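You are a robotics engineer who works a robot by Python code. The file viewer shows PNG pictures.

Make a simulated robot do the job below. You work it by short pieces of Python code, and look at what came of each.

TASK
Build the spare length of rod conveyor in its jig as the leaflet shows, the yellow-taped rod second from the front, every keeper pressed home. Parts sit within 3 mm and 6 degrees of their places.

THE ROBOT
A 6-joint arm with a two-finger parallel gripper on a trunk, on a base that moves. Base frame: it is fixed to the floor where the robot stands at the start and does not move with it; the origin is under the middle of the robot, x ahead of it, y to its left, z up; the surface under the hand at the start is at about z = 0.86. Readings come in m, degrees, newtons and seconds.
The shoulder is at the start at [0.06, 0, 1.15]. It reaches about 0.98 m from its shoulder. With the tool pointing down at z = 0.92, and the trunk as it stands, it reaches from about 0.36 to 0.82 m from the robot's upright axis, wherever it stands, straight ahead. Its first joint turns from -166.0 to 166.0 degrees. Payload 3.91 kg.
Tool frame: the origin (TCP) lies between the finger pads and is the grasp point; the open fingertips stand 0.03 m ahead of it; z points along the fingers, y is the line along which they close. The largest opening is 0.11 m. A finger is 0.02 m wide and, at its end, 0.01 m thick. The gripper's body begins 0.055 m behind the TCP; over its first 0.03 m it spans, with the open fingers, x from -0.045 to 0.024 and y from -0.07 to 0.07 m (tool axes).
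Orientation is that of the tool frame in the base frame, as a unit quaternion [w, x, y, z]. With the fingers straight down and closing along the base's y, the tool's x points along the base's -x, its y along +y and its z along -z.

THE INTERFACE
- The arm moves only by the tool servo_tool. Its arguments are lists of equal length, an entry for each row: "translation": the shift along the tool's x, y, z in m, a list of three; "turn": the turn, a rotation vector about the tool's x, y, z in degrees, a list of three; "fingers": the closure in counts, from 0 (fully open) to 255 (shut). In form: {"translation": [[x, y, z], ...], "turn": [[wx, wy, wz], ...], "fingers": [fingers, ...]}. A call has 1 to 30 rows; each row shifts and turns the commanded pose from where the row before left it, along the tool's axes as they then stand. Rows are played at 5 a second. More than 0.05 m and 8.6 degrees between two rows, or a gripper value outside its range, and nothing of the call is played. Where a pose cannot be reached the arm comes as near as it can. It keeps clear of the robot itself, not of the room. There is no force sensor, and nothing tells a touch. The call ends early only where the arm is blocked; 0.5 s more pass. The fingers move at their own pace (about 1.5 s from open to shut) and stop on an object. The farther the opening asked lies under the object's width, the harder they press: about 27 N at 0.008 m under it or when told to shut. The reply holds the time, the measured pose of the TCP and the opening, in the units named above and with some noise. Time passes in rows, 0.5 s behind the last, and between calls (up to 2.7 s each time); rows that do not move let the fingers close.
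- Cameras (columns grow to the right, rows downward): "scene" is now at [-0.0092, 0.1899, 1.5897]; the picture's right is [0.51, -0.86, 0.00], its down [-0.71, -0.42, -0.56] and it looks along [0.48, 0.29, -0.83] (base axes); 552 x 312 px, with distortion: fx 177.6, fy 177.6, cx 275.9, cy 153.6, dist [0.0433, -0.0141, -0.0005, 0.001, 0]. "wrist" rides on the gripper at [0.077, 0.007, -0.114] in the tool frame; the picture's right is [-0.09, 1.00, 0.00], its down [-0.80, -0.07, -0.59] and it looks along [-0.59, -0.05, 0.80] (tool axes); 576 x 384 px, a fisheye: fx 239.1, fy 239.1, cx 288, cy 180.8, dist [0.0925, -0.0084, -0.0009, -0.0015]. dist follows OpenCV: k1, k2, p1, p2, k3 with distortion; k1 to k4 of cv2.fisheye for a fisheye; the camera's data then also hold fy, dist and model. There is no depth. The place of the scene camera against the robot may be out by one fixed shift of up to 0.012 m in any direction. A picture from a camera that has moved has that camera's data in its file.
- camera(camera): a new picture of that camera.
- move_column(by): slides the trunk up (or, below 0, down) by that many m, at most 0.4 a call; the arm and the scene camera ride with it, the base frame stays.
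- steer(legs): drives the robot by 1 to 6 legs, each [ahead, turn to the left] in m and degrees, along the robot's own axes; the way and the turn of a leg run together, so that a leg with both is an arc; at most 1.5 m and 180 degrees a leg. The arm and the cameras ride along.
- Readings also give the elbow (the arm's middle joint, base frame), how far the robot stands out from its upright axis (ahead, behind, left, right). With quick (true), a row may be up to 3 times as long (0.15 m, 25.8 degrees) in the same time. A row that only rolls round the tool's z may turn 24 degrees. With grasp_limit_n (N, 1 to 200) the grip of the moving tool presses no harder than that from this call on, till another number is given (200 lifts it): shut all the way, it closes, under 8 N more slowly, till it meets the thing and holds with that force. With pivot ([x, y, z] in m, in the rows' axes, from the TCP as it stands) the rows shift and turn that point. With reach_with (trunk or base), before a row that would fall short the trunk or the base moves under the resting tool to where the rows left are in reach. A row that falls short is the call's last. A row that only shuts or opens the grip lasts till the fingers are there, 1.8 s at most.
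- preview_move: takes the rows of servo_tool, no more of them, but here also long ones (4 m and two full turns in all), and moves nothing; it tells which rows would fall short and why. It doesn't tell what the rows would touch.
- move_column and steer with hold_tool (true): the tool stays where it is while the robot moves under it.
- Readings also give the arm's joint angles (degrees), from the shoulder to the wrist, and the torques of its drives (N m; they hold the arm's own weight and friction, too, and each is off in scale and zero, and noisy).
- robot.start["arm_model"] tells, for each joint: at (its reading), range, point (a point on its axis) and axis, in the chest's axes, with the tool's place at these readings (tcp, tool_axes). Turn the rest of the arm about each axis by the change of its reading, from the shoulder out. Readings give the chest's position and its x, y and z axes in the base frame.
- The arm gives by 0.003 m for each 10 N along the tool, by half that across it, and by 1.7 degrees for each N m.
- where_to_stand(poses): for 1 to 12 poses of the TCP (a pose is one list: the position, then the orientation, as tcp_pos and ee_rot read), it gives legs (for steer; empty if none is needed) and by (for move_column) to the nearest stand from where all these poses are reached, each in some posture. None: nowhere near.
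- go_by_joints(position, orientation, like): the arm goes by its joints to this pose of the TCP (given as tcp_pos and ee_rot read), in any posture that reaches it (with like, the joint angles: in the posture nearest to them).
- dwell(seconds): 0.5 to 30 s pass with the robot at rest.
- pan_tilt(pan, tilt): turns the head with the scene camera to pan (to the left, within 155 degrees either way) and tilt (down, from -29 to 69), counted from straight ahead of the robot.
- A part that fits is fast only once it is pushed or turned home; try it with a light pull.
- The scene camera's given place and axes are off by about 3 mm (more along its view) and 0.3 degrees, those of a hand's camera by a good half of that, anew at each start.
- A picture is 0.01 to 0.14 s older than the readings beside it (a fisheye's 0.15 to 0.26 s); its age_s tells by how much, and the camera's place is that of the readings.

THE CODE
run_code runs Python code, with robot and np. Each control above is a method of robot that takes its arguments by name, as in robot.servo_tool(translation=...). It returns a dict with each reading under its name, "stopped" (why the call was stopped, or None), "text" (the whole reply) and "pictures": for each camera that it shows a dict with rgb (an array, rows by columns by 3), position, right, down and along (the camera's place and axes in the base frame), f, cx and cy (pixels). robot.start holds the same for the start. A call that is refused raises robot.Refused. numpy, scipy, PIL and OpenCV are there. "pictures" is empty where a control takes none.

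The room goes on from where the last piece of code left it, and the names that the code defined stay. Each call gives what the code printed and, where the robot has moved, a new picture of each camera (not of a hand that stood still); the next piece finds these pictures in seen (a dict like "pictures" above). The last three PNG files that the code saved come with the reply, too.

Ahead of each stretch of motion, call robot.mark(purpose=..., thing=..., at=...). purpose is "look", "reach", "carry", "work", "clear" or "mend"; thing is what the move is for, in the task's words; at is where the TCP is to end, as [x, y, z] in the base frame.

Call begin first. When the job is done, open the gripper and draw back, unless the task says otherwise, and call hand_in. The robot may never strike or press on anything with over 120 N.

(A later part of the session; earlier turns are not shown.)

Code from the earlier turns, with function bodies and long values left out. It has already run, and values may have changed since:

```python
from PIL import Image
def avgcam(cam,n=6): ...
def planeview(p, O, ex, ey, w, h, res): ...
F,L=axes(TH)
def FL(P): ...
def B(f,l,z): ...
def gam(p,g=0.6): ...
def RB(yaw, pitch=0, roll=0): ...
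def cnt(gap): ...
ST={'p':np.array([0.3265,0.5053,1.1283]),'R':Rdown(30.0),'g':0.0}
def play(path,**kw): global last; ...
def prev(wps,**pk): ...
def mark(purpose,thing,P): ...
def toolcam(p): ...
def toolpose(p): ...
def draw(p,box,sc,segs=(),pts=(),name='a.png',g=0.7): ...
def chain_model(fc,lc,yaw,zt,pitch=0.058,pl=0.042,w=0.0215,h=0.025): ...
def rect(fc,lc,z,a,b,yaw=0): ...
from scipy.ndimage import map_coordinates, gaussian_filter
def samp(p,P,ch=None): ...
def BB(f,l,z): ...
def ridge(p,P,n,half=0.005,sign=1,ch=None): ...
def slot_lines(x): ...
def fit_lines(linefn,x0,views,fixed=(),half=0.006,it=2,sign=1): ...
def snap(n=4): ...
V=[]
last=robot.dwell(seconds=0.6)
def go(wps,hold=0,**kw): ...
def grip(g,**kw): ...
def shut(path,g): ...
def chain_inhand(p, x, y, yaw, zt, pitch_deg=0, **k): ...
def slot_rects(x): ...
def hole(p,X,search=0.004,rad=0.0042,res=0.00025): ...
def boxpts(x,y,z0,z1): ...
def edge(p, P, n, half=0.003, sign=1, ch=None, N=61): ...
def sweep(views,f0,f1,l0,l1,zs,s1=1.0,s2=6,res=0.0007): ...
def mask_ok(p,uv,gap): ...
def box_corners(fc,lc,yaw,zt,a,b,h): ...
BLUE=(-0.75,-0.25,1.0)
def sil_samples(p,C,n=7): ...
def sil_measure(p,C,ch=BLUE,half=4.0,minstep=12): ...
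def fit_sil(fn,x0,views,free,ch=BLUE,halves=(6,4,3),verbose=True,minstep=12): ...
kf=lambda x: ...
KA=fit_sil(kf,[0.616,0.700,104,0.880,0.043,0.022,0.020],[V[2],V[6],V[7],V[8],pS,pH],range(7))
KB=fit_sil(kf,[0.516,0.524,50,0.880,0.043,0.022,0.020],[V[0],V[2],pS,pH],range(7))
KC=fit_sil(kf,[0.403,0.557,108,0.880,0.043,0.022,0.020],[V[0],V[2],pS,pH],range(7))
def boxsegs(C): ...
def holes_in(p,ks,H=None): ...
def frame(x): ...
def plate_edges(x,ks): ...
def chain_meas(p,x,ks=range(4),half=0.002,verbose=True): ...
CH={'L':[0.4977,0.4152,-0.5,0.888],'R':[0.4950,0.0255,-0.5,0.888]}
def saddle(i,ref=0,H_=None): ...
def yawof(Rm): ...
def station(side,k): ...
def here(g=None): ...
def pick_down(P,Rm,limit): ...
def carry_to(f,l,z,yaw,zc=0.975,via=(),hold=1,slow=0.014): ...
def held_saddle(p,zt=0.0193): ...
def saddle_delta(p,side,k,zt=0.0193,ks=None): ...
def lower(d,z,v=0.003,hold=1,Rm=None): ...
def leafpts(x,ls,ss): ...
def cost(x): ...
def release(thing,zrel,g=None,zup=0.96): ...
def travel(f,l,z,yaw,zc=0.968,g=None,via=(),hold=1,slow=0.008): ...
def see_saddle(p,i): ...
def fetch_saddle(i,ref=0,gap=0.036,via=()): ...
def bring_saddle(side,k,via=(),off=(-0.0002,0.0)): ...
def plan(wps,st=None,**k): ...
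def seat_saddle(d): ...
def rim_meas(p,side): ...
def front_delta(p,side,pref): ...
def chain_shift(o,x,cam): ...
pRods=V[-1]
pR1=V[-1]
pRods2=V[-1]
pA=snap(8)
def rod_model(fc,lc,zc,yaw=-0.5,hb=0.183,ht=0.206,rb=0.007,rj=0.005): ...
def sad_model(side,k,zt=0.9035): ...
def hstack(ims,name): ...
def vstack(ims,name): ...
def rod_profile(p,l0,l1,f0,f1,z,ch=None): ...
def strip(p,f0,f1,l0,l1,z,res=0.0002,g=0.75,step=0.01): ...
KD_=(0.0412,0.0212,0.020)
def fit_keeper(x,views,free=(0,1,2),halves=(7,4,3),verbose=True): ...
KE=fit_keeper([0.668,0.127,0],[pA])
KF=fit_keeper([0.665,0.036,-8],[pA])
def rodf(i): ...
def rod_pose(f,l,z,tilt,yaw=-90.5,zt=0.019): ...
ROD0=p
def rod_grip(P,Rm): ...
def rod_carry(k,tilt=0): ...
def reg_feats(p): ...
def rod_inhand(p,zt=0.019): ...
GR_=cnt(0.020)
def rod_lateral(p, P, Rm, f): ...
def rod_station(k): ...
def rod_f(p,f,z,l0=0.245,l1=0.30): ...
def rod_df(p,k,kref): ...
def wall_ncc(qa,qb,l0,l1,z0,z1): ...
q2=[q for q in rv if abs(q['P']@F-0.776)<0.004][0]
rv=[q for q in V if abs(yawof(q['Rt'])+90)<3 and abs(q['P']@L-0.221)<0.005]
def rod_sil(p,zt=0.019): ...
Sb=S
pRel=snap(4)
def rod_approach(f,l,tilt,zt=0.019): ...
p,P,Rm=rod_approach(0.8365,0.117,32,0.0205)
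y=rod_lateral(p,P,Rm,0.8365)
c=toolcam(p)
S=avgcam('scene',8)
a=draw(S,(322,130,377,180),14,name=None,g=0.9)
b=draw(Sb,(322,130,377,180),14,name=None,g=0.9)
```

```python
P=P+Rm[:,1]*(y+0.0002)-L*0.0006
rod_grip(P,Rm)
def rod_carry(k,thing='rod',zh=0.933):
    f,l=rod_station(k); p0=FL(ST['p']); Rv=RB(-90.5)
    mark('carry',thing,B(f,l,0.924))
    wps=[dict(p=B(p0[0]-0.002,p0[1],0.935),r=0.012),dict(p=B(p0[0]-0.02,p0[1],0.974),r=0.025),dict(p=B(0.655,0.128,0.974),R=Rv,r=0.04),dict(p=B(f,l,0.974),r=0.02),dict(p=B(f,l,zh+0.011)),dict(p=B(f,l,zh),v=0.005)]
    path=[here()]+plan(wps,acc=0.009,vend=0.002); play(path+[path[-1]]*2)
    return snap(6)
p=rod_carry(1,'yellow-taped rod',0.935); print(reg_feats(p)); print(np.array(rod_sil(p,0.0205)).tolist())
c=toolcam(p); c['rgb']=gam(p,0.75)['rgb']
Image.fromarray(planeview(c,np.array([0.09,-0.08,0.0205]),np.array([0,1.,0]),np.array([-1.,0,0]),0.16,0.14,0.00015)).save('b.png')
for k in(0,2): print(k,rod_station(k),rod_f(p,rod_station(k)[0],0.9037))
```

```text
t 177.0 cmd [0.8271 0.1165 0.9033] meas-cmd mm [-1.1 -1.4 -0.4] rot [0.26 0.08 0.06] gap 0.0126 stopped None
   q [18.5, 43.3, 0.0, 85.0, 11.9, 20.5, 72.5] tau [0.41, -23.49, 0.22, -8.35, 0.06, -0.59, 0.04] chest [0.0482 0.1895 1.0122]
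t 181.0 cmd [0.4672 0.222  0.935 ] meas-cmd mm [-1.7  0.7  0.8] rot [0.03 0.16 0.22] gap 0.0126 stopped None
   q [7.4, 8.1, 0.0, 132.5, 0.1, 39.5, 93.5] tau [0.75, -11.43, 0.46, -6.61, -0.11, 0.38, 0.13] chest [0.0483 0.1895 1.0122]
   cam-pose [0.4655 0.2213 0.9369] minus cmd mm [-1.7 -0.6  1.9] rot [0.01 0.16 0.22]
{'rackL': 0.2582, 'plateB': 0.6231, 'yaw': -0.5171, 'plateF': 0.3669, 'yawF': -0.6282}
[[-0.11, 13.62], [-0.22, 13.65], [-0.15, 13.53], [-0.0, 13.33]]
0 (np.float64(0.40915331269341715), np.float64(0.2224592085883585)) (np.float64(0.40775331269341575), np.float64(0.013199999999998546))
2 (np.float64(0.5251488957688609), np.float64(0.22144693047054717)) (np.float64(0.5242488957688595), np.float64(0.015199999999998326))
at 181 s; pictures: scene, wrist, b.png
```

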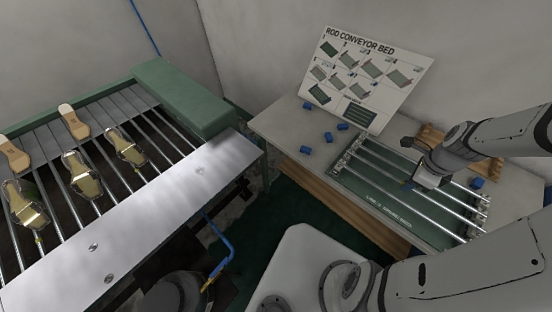

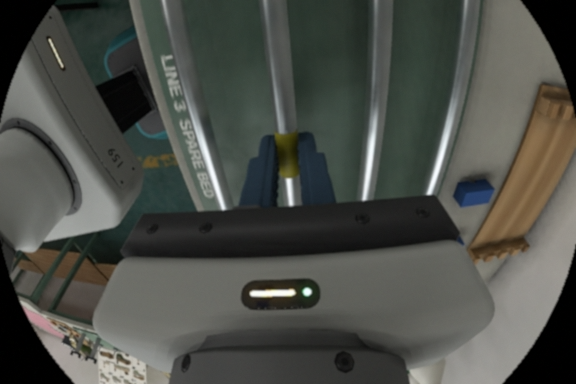

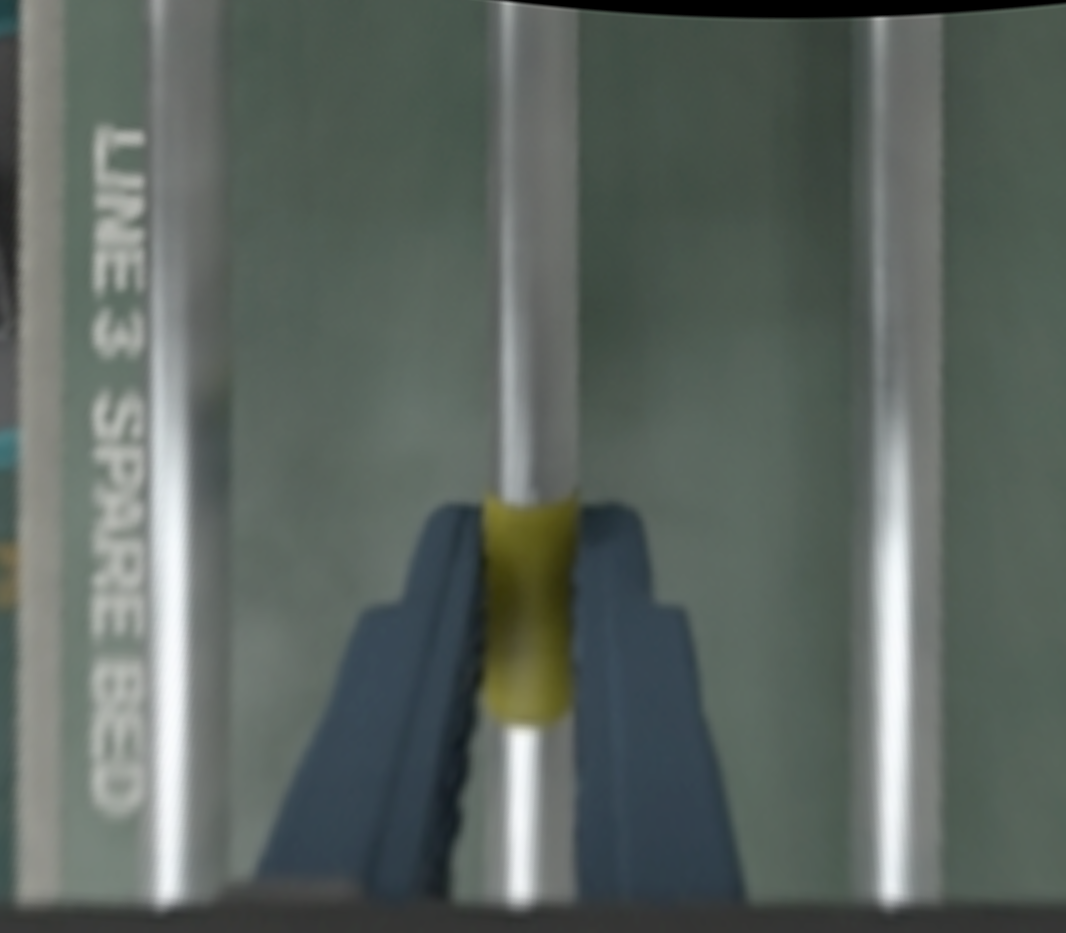

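```python
lower(F*0.0009,0.9228,v=0.004,hold=1)
p=snap(4); print(np.array(rod_sil(p,0.0205)).tolist())
KA=fit_keeper(KA,[V[6],V[7],V[8],V[12]]); 
cands=[q for q in V if abs(yawof(q['Rt']))<3 and abs(q['P']@L-0.415)<0.005 and q['P'][2]>0.945]
print([FL(q['P']).round(3).tolist() for q in cands])
KB=fit_keeper(KB,cands[:3]); KC=fit_keeper(KC,cands[2:]); KD=fit_keeper([0.606,0.512,-42],cands[:2])
KG=fit_keeper([0.467,-0.07,-50],[pR1,V[15],V[16]]); KH=fit_keeper([0.595,-0.112,15],[pRods,pRods2,pA])
KE=fit_keeper(KE,[ROD0,q2,pRods]); KF=fit_keeper(KF,[pRods,pA])
```

```text
t 182.1 cmd [0.4681 0.222  0.9228] meas-cmd mm [-2.4 -0.9  3.2] rot [0.   0.   0.06] gap 0.0126 stopped None
   q [7.4, 9.6, 0.0, 132.8, 0.1, 37.7, 93.4] tau [0.99, -9.16, 0.03, -4.2, -0.02, -0.07, -0.06] chest [0.0477 0.1894 1.0124]
   cam-pose [0.467  0.2219 0.9262] minus cmd mm [-1.1 -0.1  3.4] rot [0.04 0.08 0.17]
[[-0.13, 13.64], [-0.18, 13.72], [-0.11, 13.71], [-0.1, 13.09]]
  fit [  0.6174   0.7008 104.2798   0.8793   0.0412   0.0212   0.02  ] n/res [(76, 0.36), (86, 0.25), (64, 0.2), (32, 1.79)]
[[0.583, 0.414, 0.95], [0.527, 0.415, 0.952], [0.467, 0.414, 0.952], [0.41, 0.415, 0.952]]
  fit [ 0.5174  0.5215 49.5619  0.8786  0.0412  0.0212  0.02  ] n/res [(82, 0.22), (72, 0.42), (63, 0.55)]
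  fit [  0.4013   0.5529 107.5575   0.8795   0.0412   0.0212   0.02  ] n/res [(78, 0.32), (72, 0.75)]
  fit [  0.6073   0.5073 -40.9054   0.879    0.0412   0.0212   0.02  ] n/res [(71, 0.2), (36, 0.52)]
  fit [  0.4691  -0.0674 -51.8932   0.879    0.0412   0.0212   0.02  ] n/res [(69, 0.56), (83, 0.26), (88, 1.09)]
  fit [ 0.5926 -0.1082 15.1078  0.879   0.0412  0.0212  0.02  ] n/res [(98, 0.21), (78, 0.3), (50, 0.4)]
  fit [0.6736 0.1273 1.3494 0.879  0.0412 0.0212 0.02  ] n/res [(70, 0.71), (75, 0.43), (84, 0.28)]
  fit [ 0.6702  0.0344 -8.0095  0.879   0.0412  0.0212  0.02  ] n/res [(93, 0.19), (52, 0.41)]
at 182 s; pictures: scene, wrist
```

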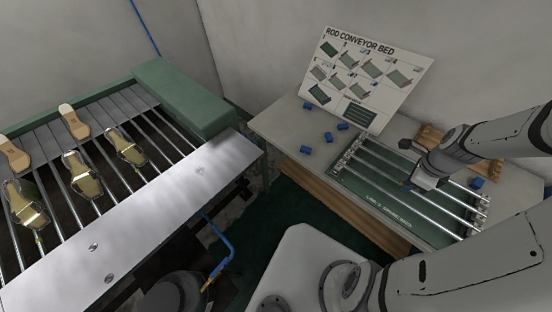

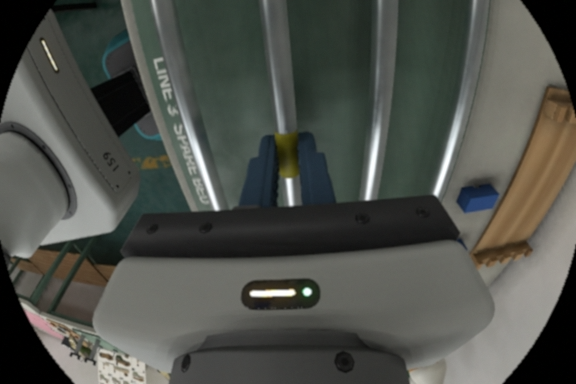

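```python
KK={'A':KA,'B':KB,'C':KC,'D':KD,'E':KE,'F':KF,'G':KG,'H':KH}
GK=cnt(0.034)
def approach_keeper(n,ref=0,via=()):
    x=KK[n]; y=(x[2]-ref+90)%180-90+ref; mark('reach','keeper',B(x[0],x[1],0.899))
    travel(x[0],x[1],0.921,y,zc=0.97,g=GK,via=via,hold=1,slow=0.012)
    p=snap(4); xn=fit_keeper([x[0],x[1],y,0.879],[p]); e=B(xn[0],xn[1],0)-p['P']; e[2]=0; dy=xn[2]-yawof(p['Rt'])
    print('   keeper from tool',(FL(e)*1000).round(2),'yaw',round(dy,2))
    draw(p,(220,60,360,210),5,boxsegs(kf([*xn,*KD_])),name='b.png')
    assert np.linalg.norm(e)<0.005 and abs(dy)<6
    return p,e,y+dy
release('yellow-taped rod',0.9252,g=GR_)
p,e,yw=approach_keeper('D',0)
sg=[]
for k in range(4):
    f,l=rod_station(k); sg+=rod_model(f,l-0.0013,0.9037,hb=0.181,ht=0.205)
draw(p,(60,60,260,230),7,sg,name='a.png')
```

```text
t 182.8 cmd [0.4681 0.222  0.9252] meas-cmd mm [-2.3 -0.8  0.6] rot [0.03 0.16 0.06] gap 0.0195 stopped None
   q [7.4, 9.5, 0.0, 132.8, 0.1, 37.7, 93.4] tau [0.7, -10.5, 0.22, -5.67, -0.04, 0.29, 0.01] chest [0.0483 0.1894 1.0121]
t 185.9 cmd [0.6073 0.5073 0.921 ] meas-cmd mm [-0.9 -0.1 -0.5] rot [0.21 0.14 0.08] gap 0.0339 stopped None
   q [-20.9, 35.6, 0.0, 90.8, 0.4, 53.5, 72.1] tau [0.54, -21.25, -0.1, -6.87, -0.05, 0.24, 0.07] chest [0.0484 0.1895 1.0122]
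   cam-pose [0.6059 0.5078 0.9214] minus cmd mm [-1.4  0.4  0.4] rot [0.25 0.13 0.09]
  fit [  0.6065   0.5097 -40.7116   0.879    0.0412   0.0212   0.02  ] n/res [(85, 0.14)]
   keeper from tool [0.55 1.93 0.  ] yaw 0.1
at 186 s; pictures: scene, wrist, b.png, a.png
```

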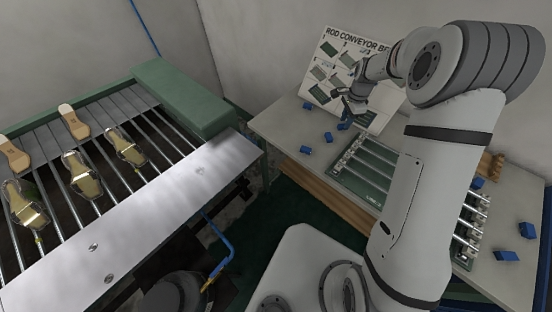

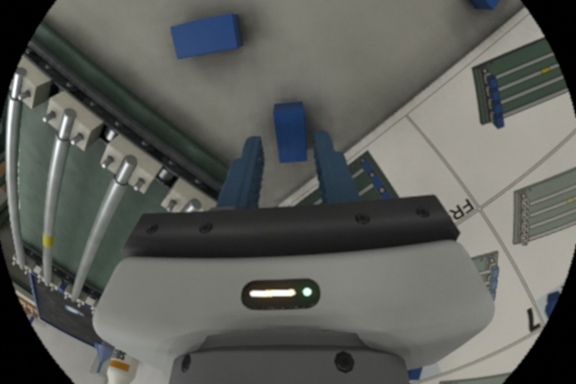

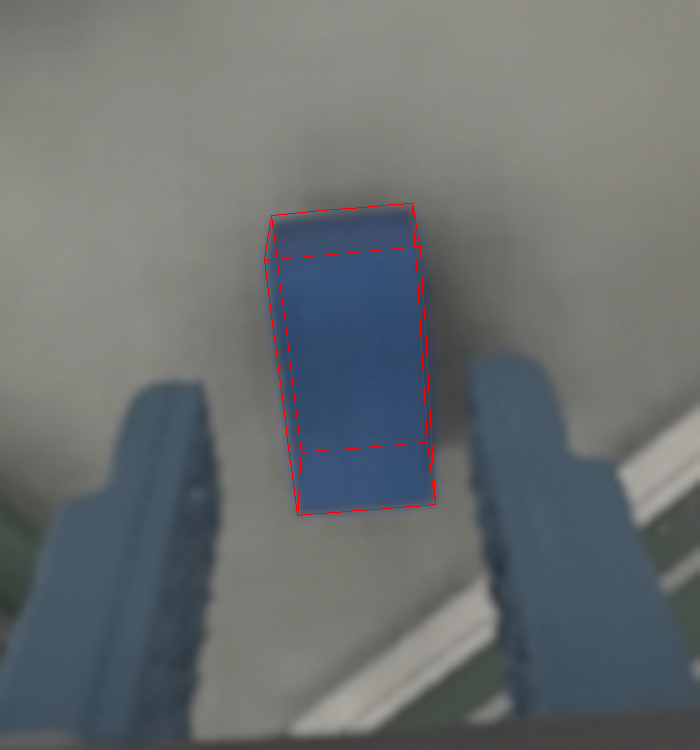

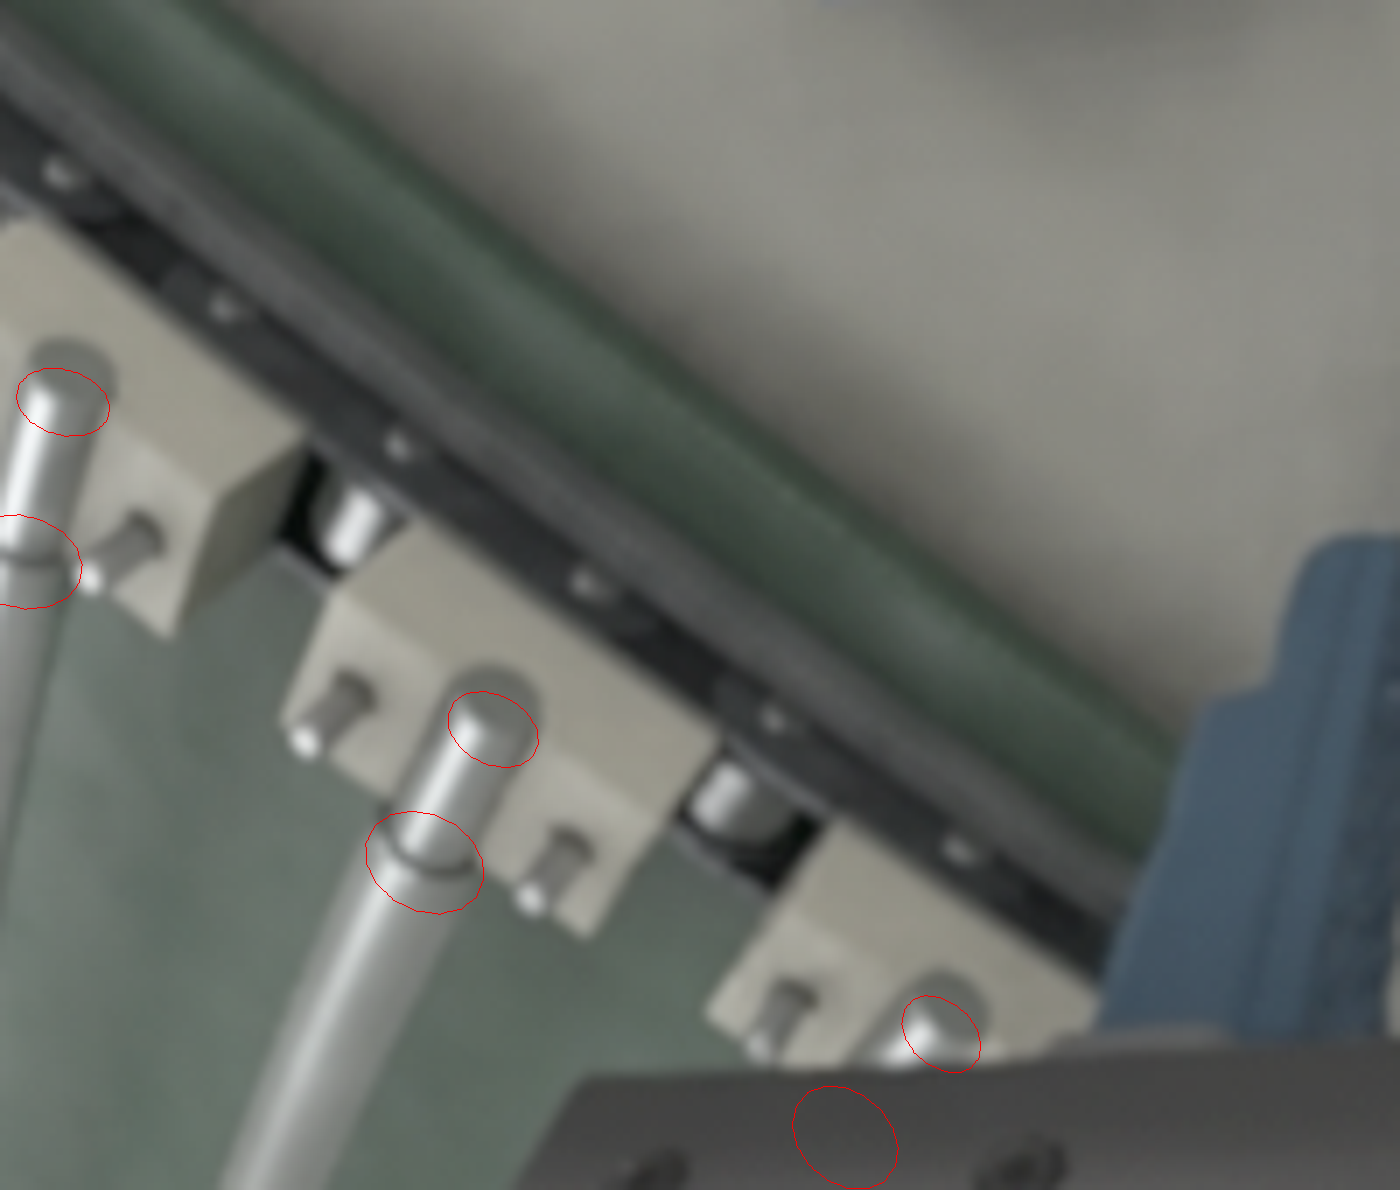

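```python
pD=p
def sad_box(side,k,df=0,dl=0,zt=0.9037):
    c=FL(station(side,k)); return box_corners(c[0]+df,c[1]+dl,-0.5,zt,0.042,0.022,0.0157)
def pins(side,k,df=0,dl=0,z0=0.9037,z1=0.9127):
    c=station(side,k)+B(df,dl,0); _,ax,_=frame(CH[side]); o=[]
    for sg in(-1,1):
        for z in(z0,z1): q=c+ax*sg*0.0145; q=q.copy(); q[2]=z; o.append(q)
    return o
df_,dl_=0.0,0.002
sg=[(s_,(0,255,255)) for k in range(4) for s_ in boxsegs(sad_box('L',k,df_,dl_))]; pt=sum([pins('L',k,df_,dl_) for k in range(4)],[])
for k in range(4):
    f,l=rod_station(k); sg+=rod_model(f+df_,l-0.0013+dl_,0.9037,hb=0.182,ht=0.206)
draw(pD,(0,50,170,210),8,sg,pt,name='a.png')
draw(pD,(0,50,170,210),8,name='b.png')
```

```text
at 186 s; pictures: a.png, b.png
```

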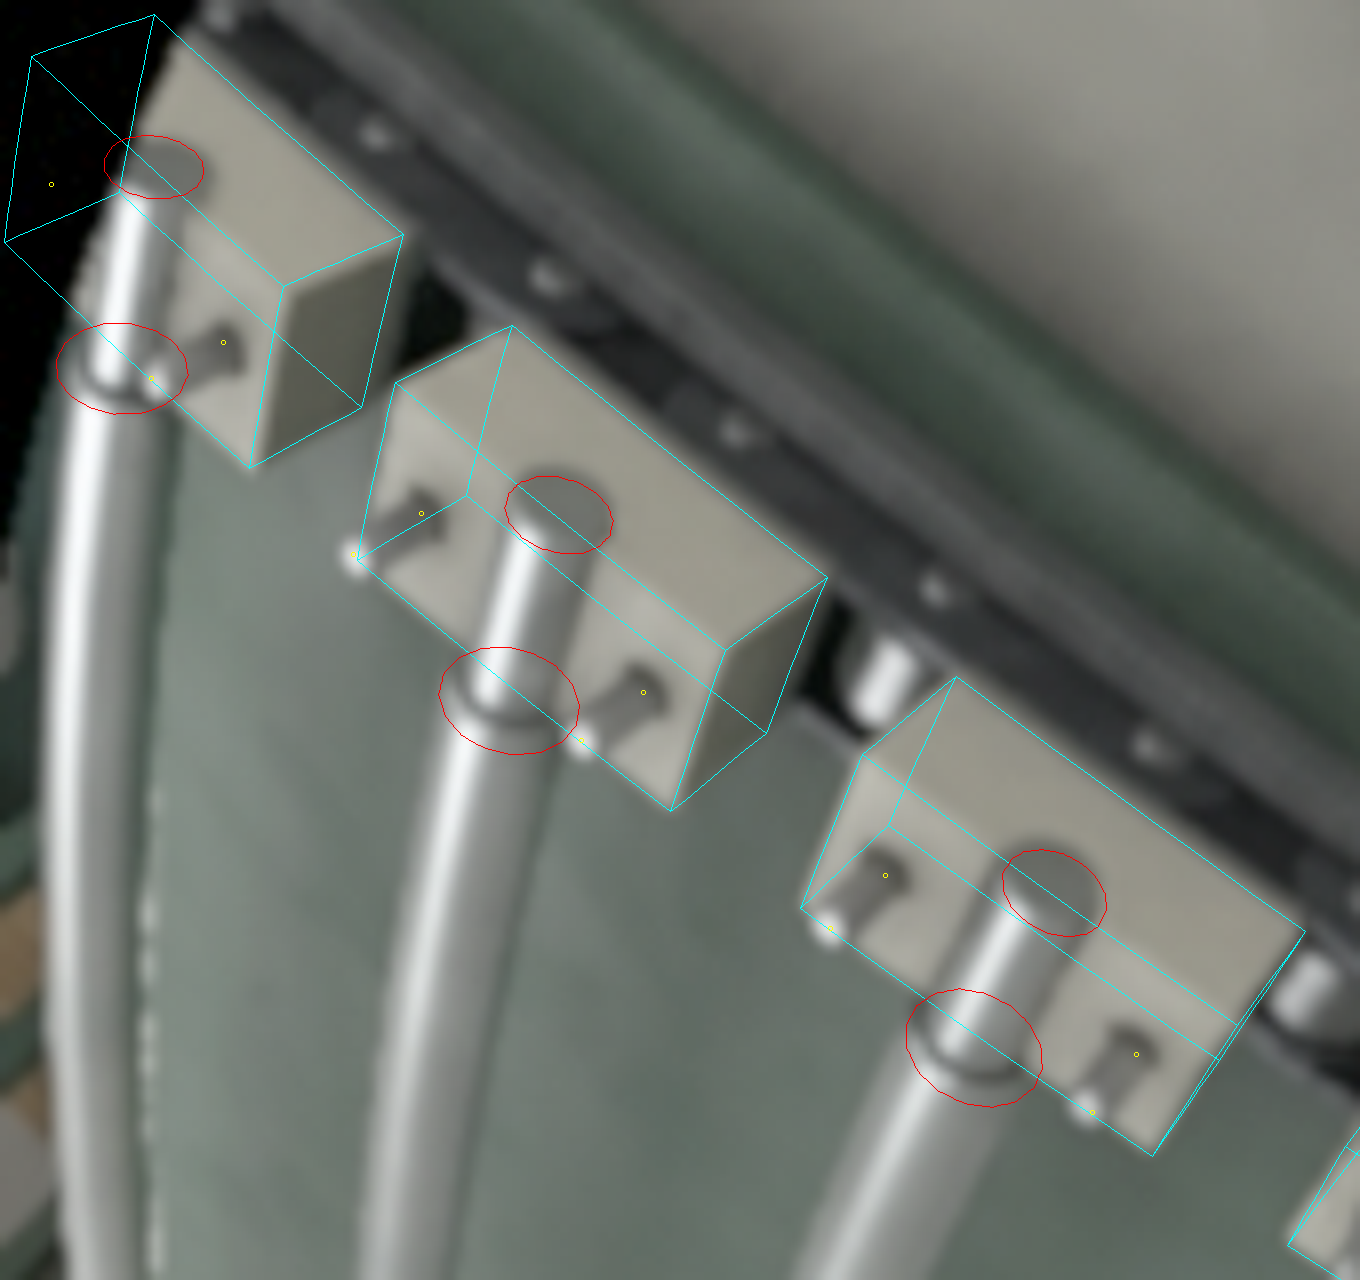

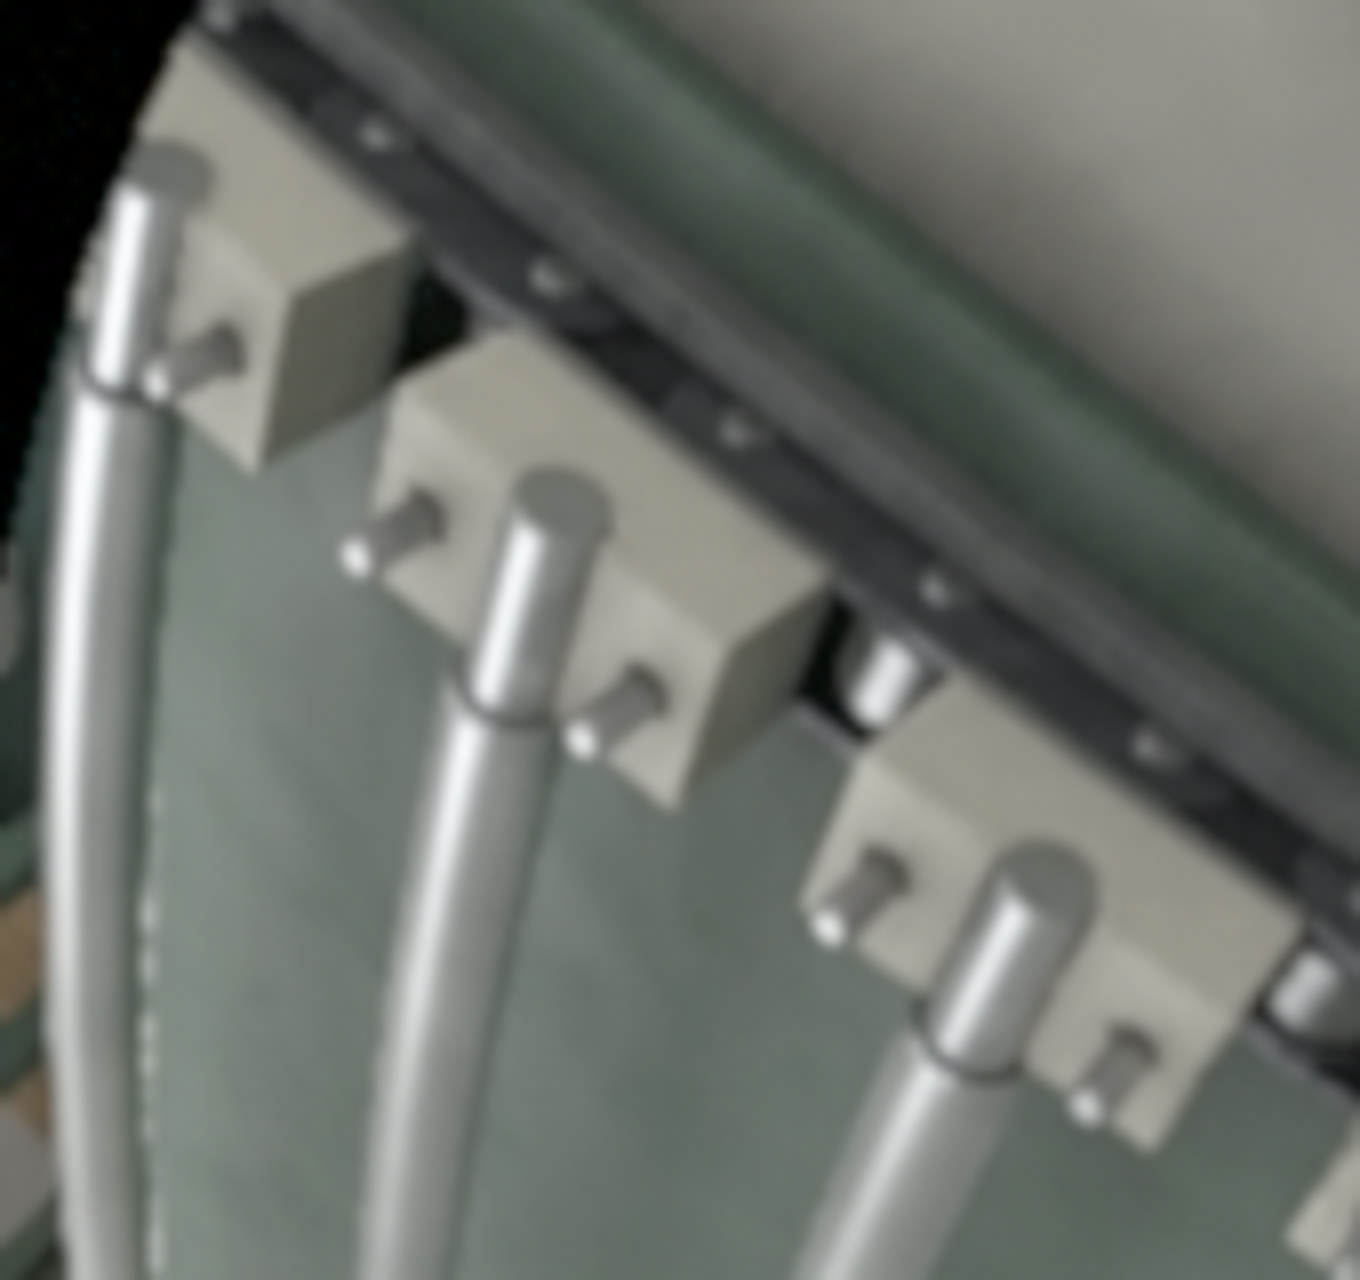

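```python
def grip_keeper(e,yw):
    P=ST['p']+e; P[2]=0.8987
    pick_down(P,RB(yw),200); assert 0.019<last['finger_gap']<0.024
    return snap(2)
def held_keeper(p,zt=0.0203,free=(0,1,2)):
    c=toolcam(p); c['rgb']=p['rgb']; c['gap']=p['gap']-0.0015; c['held']=None
    def fn(x):
        t=np.radians(x[2]); ax=np.array([np.cos(t),np.sin(t),0]); ay=np.array([-np.sin(t),np.cos(t),0]); C=np.array([x[0],x[1],x[3]])
        return np.array([C+ax*sx*KD_[0]/2+ay*sy*KD_[1]/2+np.array([0,0,h]) for h in(0,KD_[2]) for sx,sy in[(-1,-1),(1,-1),(1,1),(-1,1)]])
    x=fit_sil(fn,[0,0,0,zt],[c],free,halves=(6,4,3),verbose=True,minstep=8)
    return x,c,fn
def hover_keeper(side,k,via=()):
    T_=FL(station(side,k)); mark('carry','keeper',B(T_[0],T_[1],0.944))
    carry_to(T_[0]-0.0003,T_[1]+0.0004,0.958,CH[side][2],zc=0.984,via=via)
    return snap(8)
pG=grip_keeper(e,yw)
p=hover_keeper('L',3)
x,c,fn=held_keeper(p,free=(0,1))
a=draw(c,(240,100,340,200),7,boxsegs(fn(x)),name=None)
sg=[(s_,(0,255,255)) for k in(2,3) for s_ in boxsegs(sad_box('L',k))]; pt=sum([pins('L',k) for k in(2,3)],[])
b=draw(p,(230,0,340,150),7,sg,pt,name=None); hstack([a,b],'a.png')
draw(p,(220,0,360,200),6,name='b.png')
```

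```text
t 187.4 cmd [0.6079 0.5093 0.8987] meas-cmd mm [-1.5 -0.7  1.3] rot [ 0.21  0.14 -0.05] gap 0.0214 stopped None
   q [-21.0, 37.5, 0.0, 91.2, 0.4, 51.3, 72.2] tau [0.64, -21.59, 0.22, -6.61, -0.07, 0.24, 0.04] chest [0.0483 0.1895 1.0122]
   cam-pose [0.6084 0.5079 0.9009] minus cmd mm [ 0.6 -1.4  2.2] rot [ 0.34  0.07 -0.06]
t 190.3 cmd [0.584  0.4146 0.958 ] meas-cmd mm [-2.5 -0.9  1.5] rot [-0.17  0.38  0.1 ] gap 0.0214 stopped None
   q [-13.5, 25.2, 0.0, 102.1, 0.1, 53.1, 24.6] tau [0.99, -18.29, -0.02, -6.96, -0.02, 0.22, 0.09] chest [0.0483 0.1896 1.0122]
   cam-pose [0.5832 0.4129 0.9594] minus cmd mm [-0.8 -1.7  1.4] rot [-0.18  0.45 -0.08]
  fit [-0.001  -0.0004  0.      0.0203] n/res [(42, 0.38)]
at 190 s; pictures: scene, wrist, a.png, b.png
```

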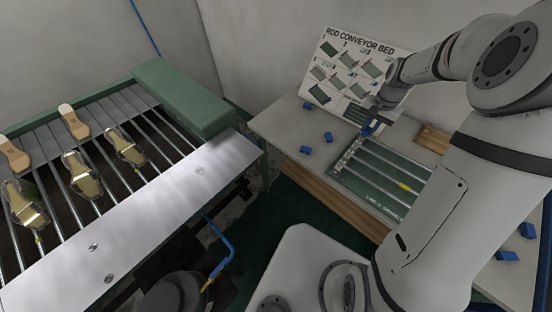

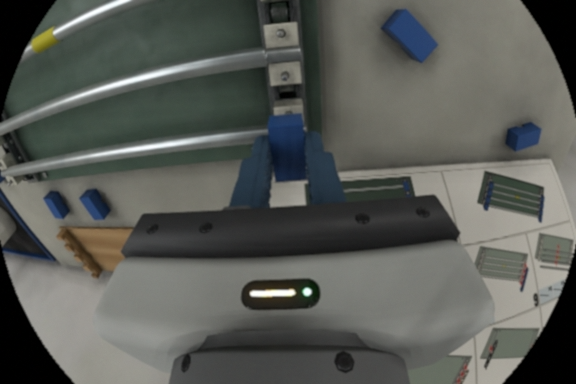

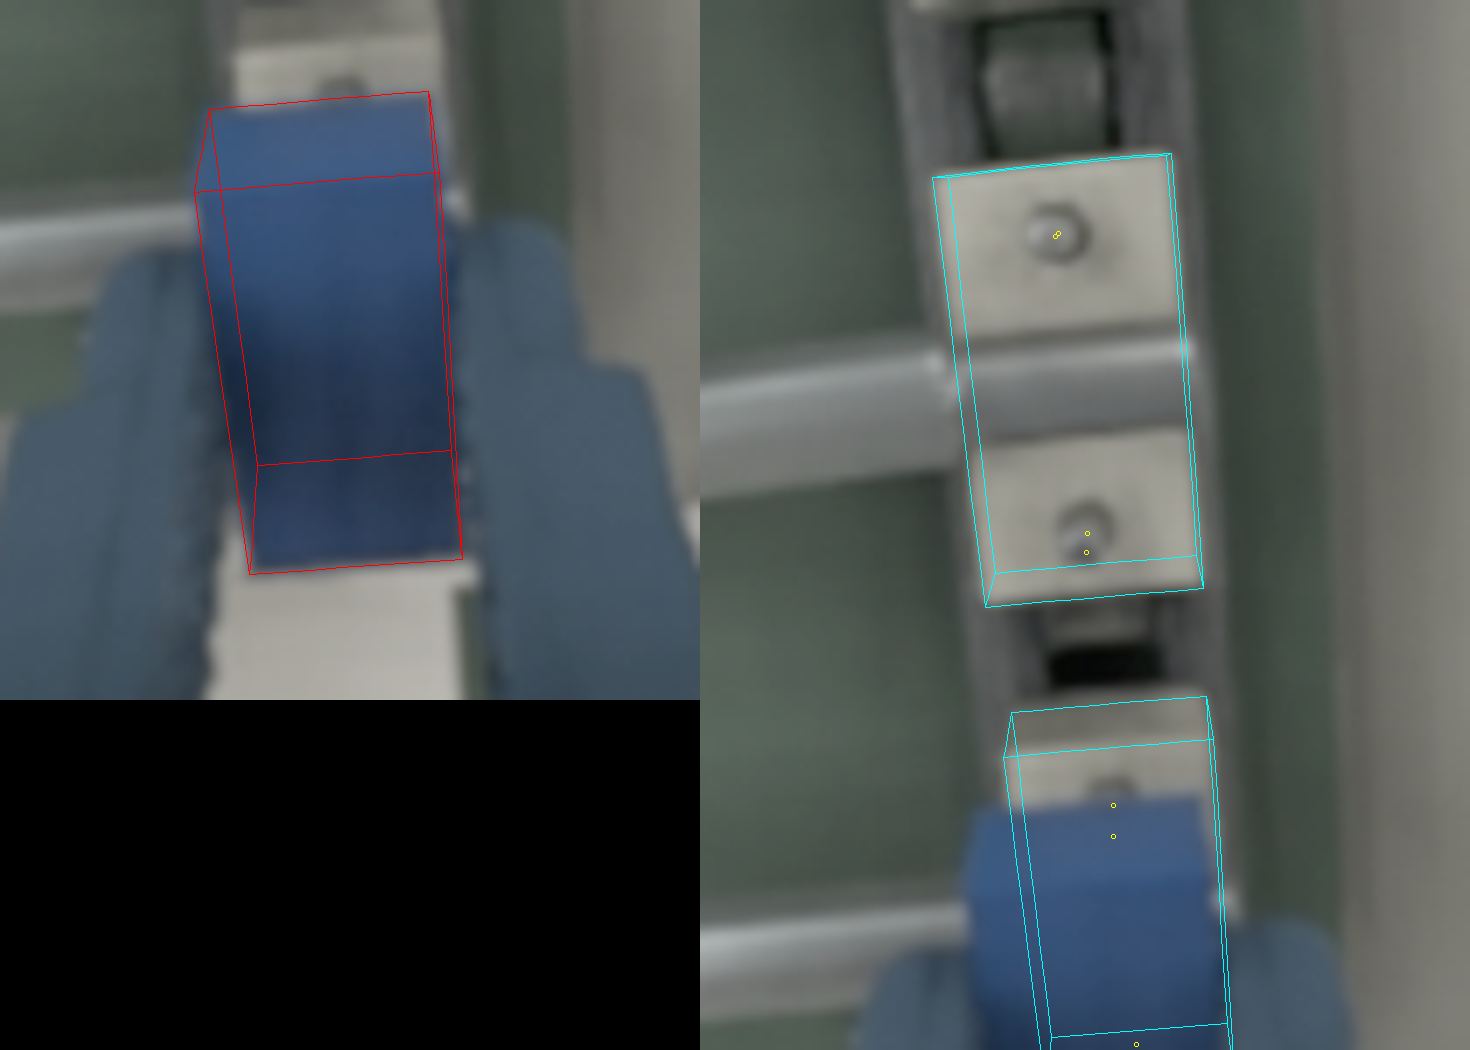

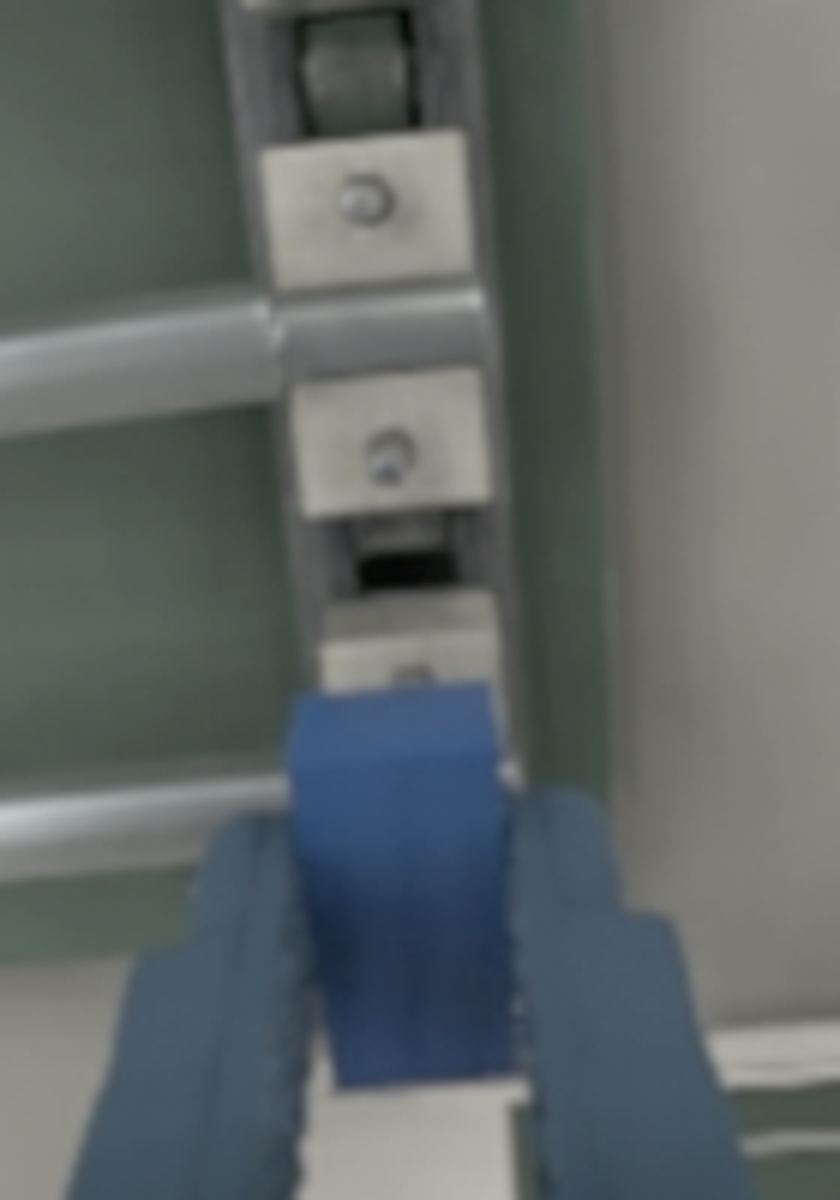

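```python
def keeper_inhand(p,zt):
    c=toolcam(p); c['rgb']=p['rgb']; X=np.array([1.,0,0]); Y=np.array([0,1.,0]); ys=np.linspace(-0.007,0.007,15)
    mk=lambda x,z: np.c_[np.full(15,x),ys,np.full(15,z)]
    near=0.021+np.median(edge(c,mk(0.021,zt+0.020),X,0.004,-1,BLUE)[0]); far=-0.021-np.median(edge(c,mk(-0.021,zt),-X,0.004,-1,BLUE)[0])
    sd=[]
    for sg in(1,-1):
        P=np.c_[np.linspace(0.0135,0.019,8),np.full(8,sg*0.011),np.full(8,zt)]; sd.append(sg*(0.011+np.median(edge(c,P,Y*sg,0.003,-1,BLUE)[0])))
    print('   keeper near %.2f far %.2f (len %.2f) sides %.2f %.2f'%(near*1e3,far*1e3,(near-far)*1e3,sd[0]*1e3,sd[1]*1e3))
    return np.array([(near+far)/2,(sd[0]+sd[1])/2,zt+0.020]),near-far
for zt in(0.0203,0.0215,0.0225): print(zt,keeper_inhand(p,zt))
def saddle_seen(p,side,k,far=True,sides=True):
    c=station(side,k).copy(); c[2]=0.9037; _,ax,ay=frame(CH[side]); w=np.linspace(-0.008,0.008,15)[:,None]; o={}
    sl=lambda P:(P-p['position'])@ax/(p['position'][2]-P[2])
    for sg in((-1,1) if far else (-1,)):
        P=c+ax*sg*0.021+w*ay; d,st=edge(p,P,ax*sg,0.002,-1); o['e%+d'%sg]=(round(float(np.median(d)*sg*1000),2),round(float(sl(P.mean(0))),2))
    if sides:
        xs=np.r_[np.linspace(-0.019,-0.009,8),np.linspace(0.009,0.019,8)] if far else np.linspace(-0.0205,-0.0185,5)
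        ds=[np.median(edge(p,c+ay*sg*0.011+xs[:,None]*ax,ay*sg,0.002,-1)[0])*sg for sg in(1,-1)]; o['y']=round(float(np.mean(ds)*1000),2); o['w']=round(float((ds[0]-ds[1])*1000+22),2)
    return o
print(saddle_seen(p,'L',2),saddle_seen(p,'L',3,False))
def ring(p,X,r0=0.0024):
    best=None; a=np.linspace(0,2*np.pi,24,endpoint=False); U=np.cos(a)[:,None]*F+np.sin(a)[:,None]*L; g=np.arange(-0.002,0.00201,0.0001); aa,bb=np.meshgrid(g,g,indexing='ij')
    C=X+aa[...,None]*F+bb[...,None]*L
    sc=(samp(p,C[:,:,None,:]+U*(r0+0.0012))-samp(p,C[:,:,None,:]+U*r0)).mean(2); i,j=np.unravel_index(np.argmax(sc),sc.shape); return np.array([aa[i,j],bb[i,j]])*1000,sc.max()
for q in pins('L',2)[::2]: print(ring(p,q))
```

```text
keeper near 19.46 far -21.15 (len 40.60) sides 10.35 -11.05
0.0203 (array([-0.00084647, -0.00034722,  0.0403    ]), np.float64(0.04060461224262728))
   keeper near 19.02 far -22.03 (len 41.05) sides 10.40 -11.22
0.0215 (array([-0.00150316, -0.0004098 ,  0.0415    ]), np.float64(0.04104562061567443))
   keeper near 18.65 far -22.76 (len 41.41) sides 10.42 -11.34
0.0225 (array([-0.00205482, -0.00045832,  0.0425    ]), np.float64(0.041407544961221426))
{'e-1': (-0.21, -0.01), 'e+1': (-0.54, 0.24), 'y': -0.1, 'w': 21.84} {'e-1': (-0.78, 0.33), 'y': -0.13, 'w': 21.73}
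(array([-0.1,  0. ]), np.float64(30.391594769277408))
(array([-0.3, -0.2]), np.float64(25.831381427018027))
at 190 s; pictures: none, as the robot has not moved
```

```python
def kstate(p,zt):
    v,ln=keeper_inhand(p,zt); print('   actual z %.4f  keeper bottom %.4f'%((p['P'][2]+last['tcp_pos'][2])/2,(p['P'][2]+last['tcp_pos'][2])/2-zt-0.020))
lower(B(-0.0005,0.0016,0),0.9485,v=0.003,hold=2)
p=snap(6); kstate(p,0.0215)
draw(p,(240,60,340,200),7,name='a.png')
```

```text
t 191.6 cmd [0.5835 0.4162 0.9485] meas-cmd mm [-1.2  0.5  0.8] rot [-0.19  0.27 -0.14] gap 0.0214 stopped None
   q [-13.8, 25.9, 0.0, 102.5, -0.1, 51.9, 25.0] tau [-0.66, -17.14, 0.21, -6.72, 0.38, 0.13, 0.08] chest [0.0482 0.1893 1.0122]
   cam-pose [0.5815 0.4166 0.9505] minus cmd mm [-1.9  0.4  2. ] rot [-0.26  0.25 -0.13]
   keeper near 18.97 far -22.26 (len 41.22) sides 10.45 -11.43
   actual z 0.9499  keeper bottom 0.9084
at 192 s; pictures: scene, wrist, a.png
```

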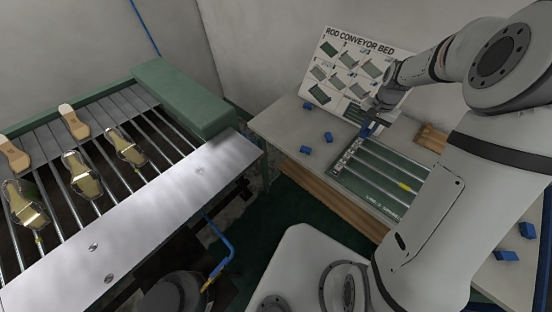

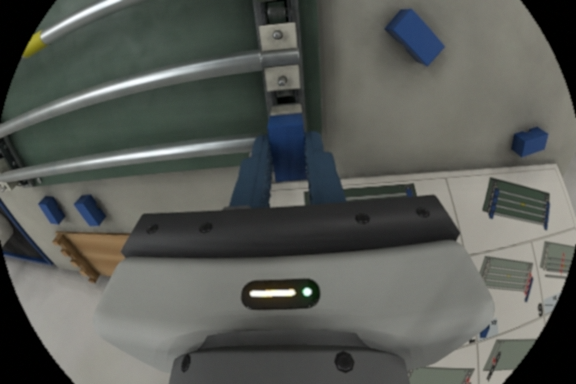

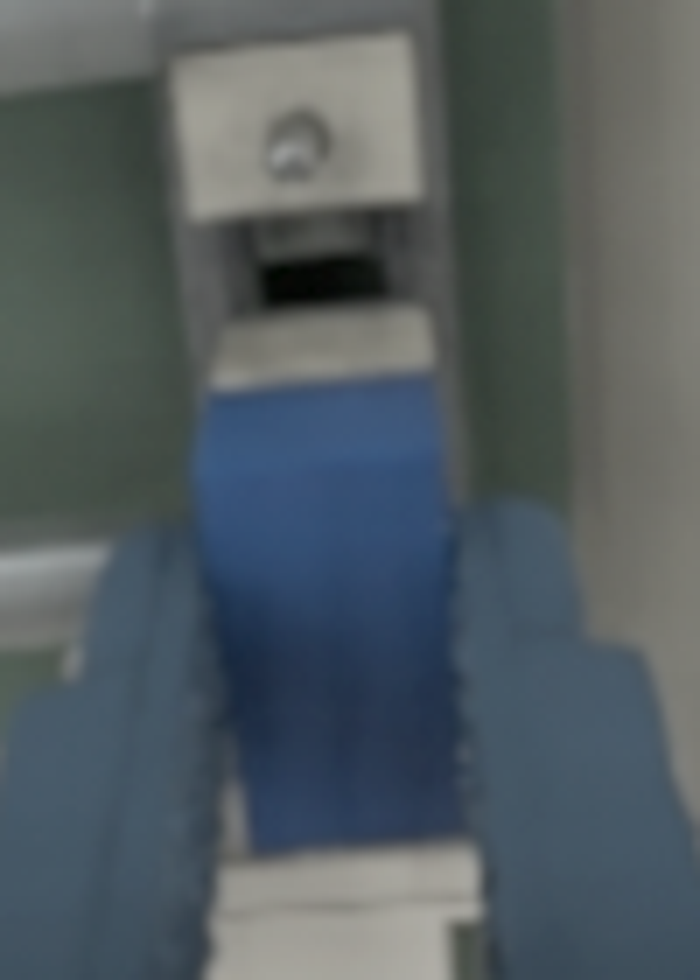

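```python
print(saddle_seen(p,'L',2))
lower(B(0,-0.0006,0),0.938,v=0.003,hold=2)
p=snap(6); kstate(p,0.0215); print(saddle_seen(p,'L',2))
draw(p,(240,60,340,200),7,name='a.png')
```

```text
{'e-1': (-1.3, 0.0), 'e+1': (-0.84, 0.26), 'y': 1.7, 'w': 22.11}
t 193.1 cmd [0.5835 0.4156 0.938 ] meas-cmd mm [ 0.2 -0.   7.9] rot [ 0.04  0.23 -0.01] gap 0.0214 stopped None
   q [-13.6, 26.4, 0.0, 102.6, 0.1, 51.4, 24.7] tau [0.32, -10.14, 0.06, -1.95, -0.03, -0.03, 0.11] chest [0.0478 0.1897 1.0137]
   cam-pose [0.5829 0.4154 0.9469] minus cmd mm [-0.6 -0.3  8.9] rot [ 0.06  0.26 -0.07]
   keeper near 18.85 far -22.40 (len 41.24) sides 10.60 -11.45
   actual z 0.9464  keeper bottom 0.9049
{'e-1': (-0.12, -0.01), 'e+1': (0.42, 0.26), 'y': 1.17, 'w': 22.31}
at 193 s; pictures: scene, wrist, a.png
```

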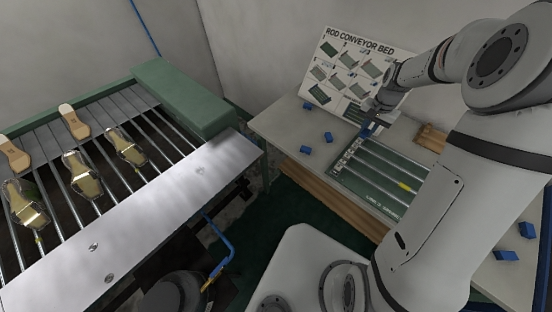

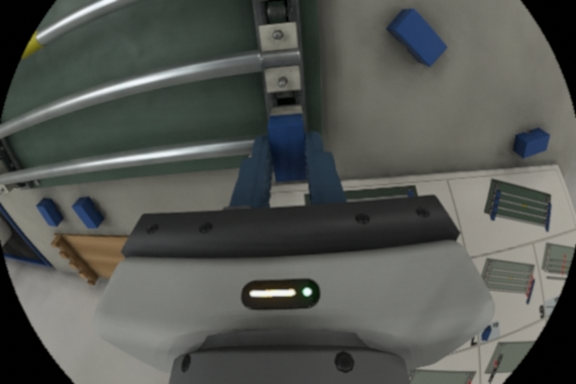

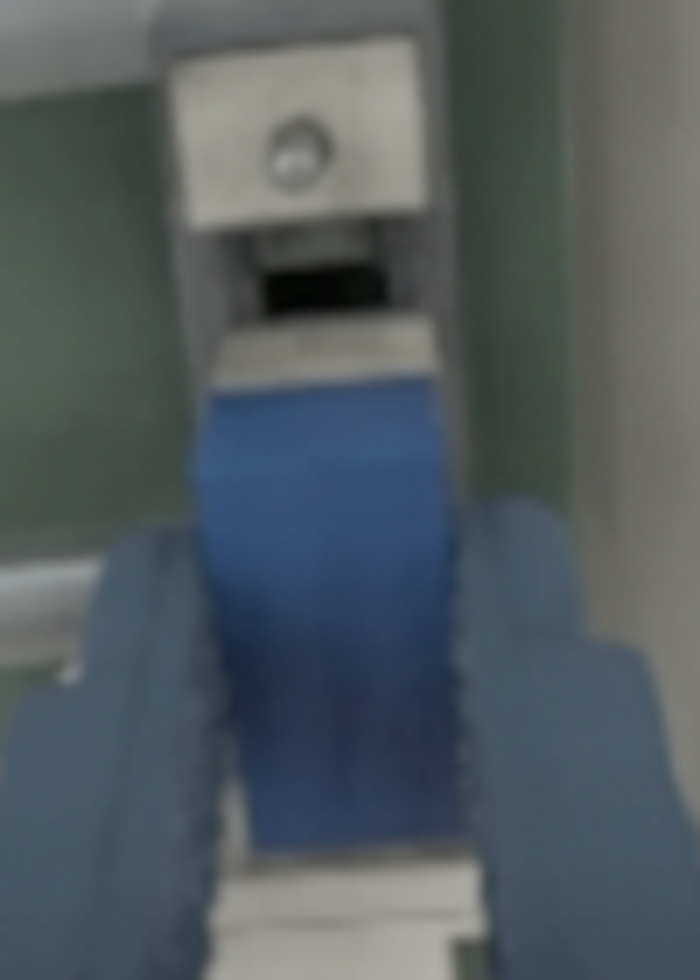

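```python
pk1=p
go([dict(p=np.r_[ST['p'][:2],0.930],v=0.003)],hold=2,vend=0.002)
p=snap(6); kstate(p,0.0215); print(saddle_seen(p,'L',2))
hstack([draw(pk1,(240,60,340,200),7,name=None),draw(p,(240,60,340,200),7,name=None)],'a.png')
```

```text
t 194.2 cmd [0.5835 0.4156 0.93  ] meas-cmd mm [-0.1 -0.2 15.7] rot [ 0.3  -0.29 -0.01] gap 0.0214 stopped None
   q [-13.6, 26.2, 0.0, 103.0, 0.2, 50.5, 24.6] tau [0.72, -1.6, 0.24, 3.5, -0.16, 0.23, 0.07] chest [0.047  0.1894 1.0122]
   cam-pose [0.5822 0.4148 0.9461] minus cmd mm [-1.3 -0.9 16.1] rot [ 0.29 -0.35 -0.01]
   keeper near 18.85 far -22.49 (len 41.34) sides 10.66 -11.47
   actual z 0.9459  keeper bottom 0.9044
{'e-1': (-0.56, 0.0), 'e+1': (-0.1, 0.27), 'y': 0.66, 'w': 22.25}
at 194 s; pictures: scene, wrist, a.png
```

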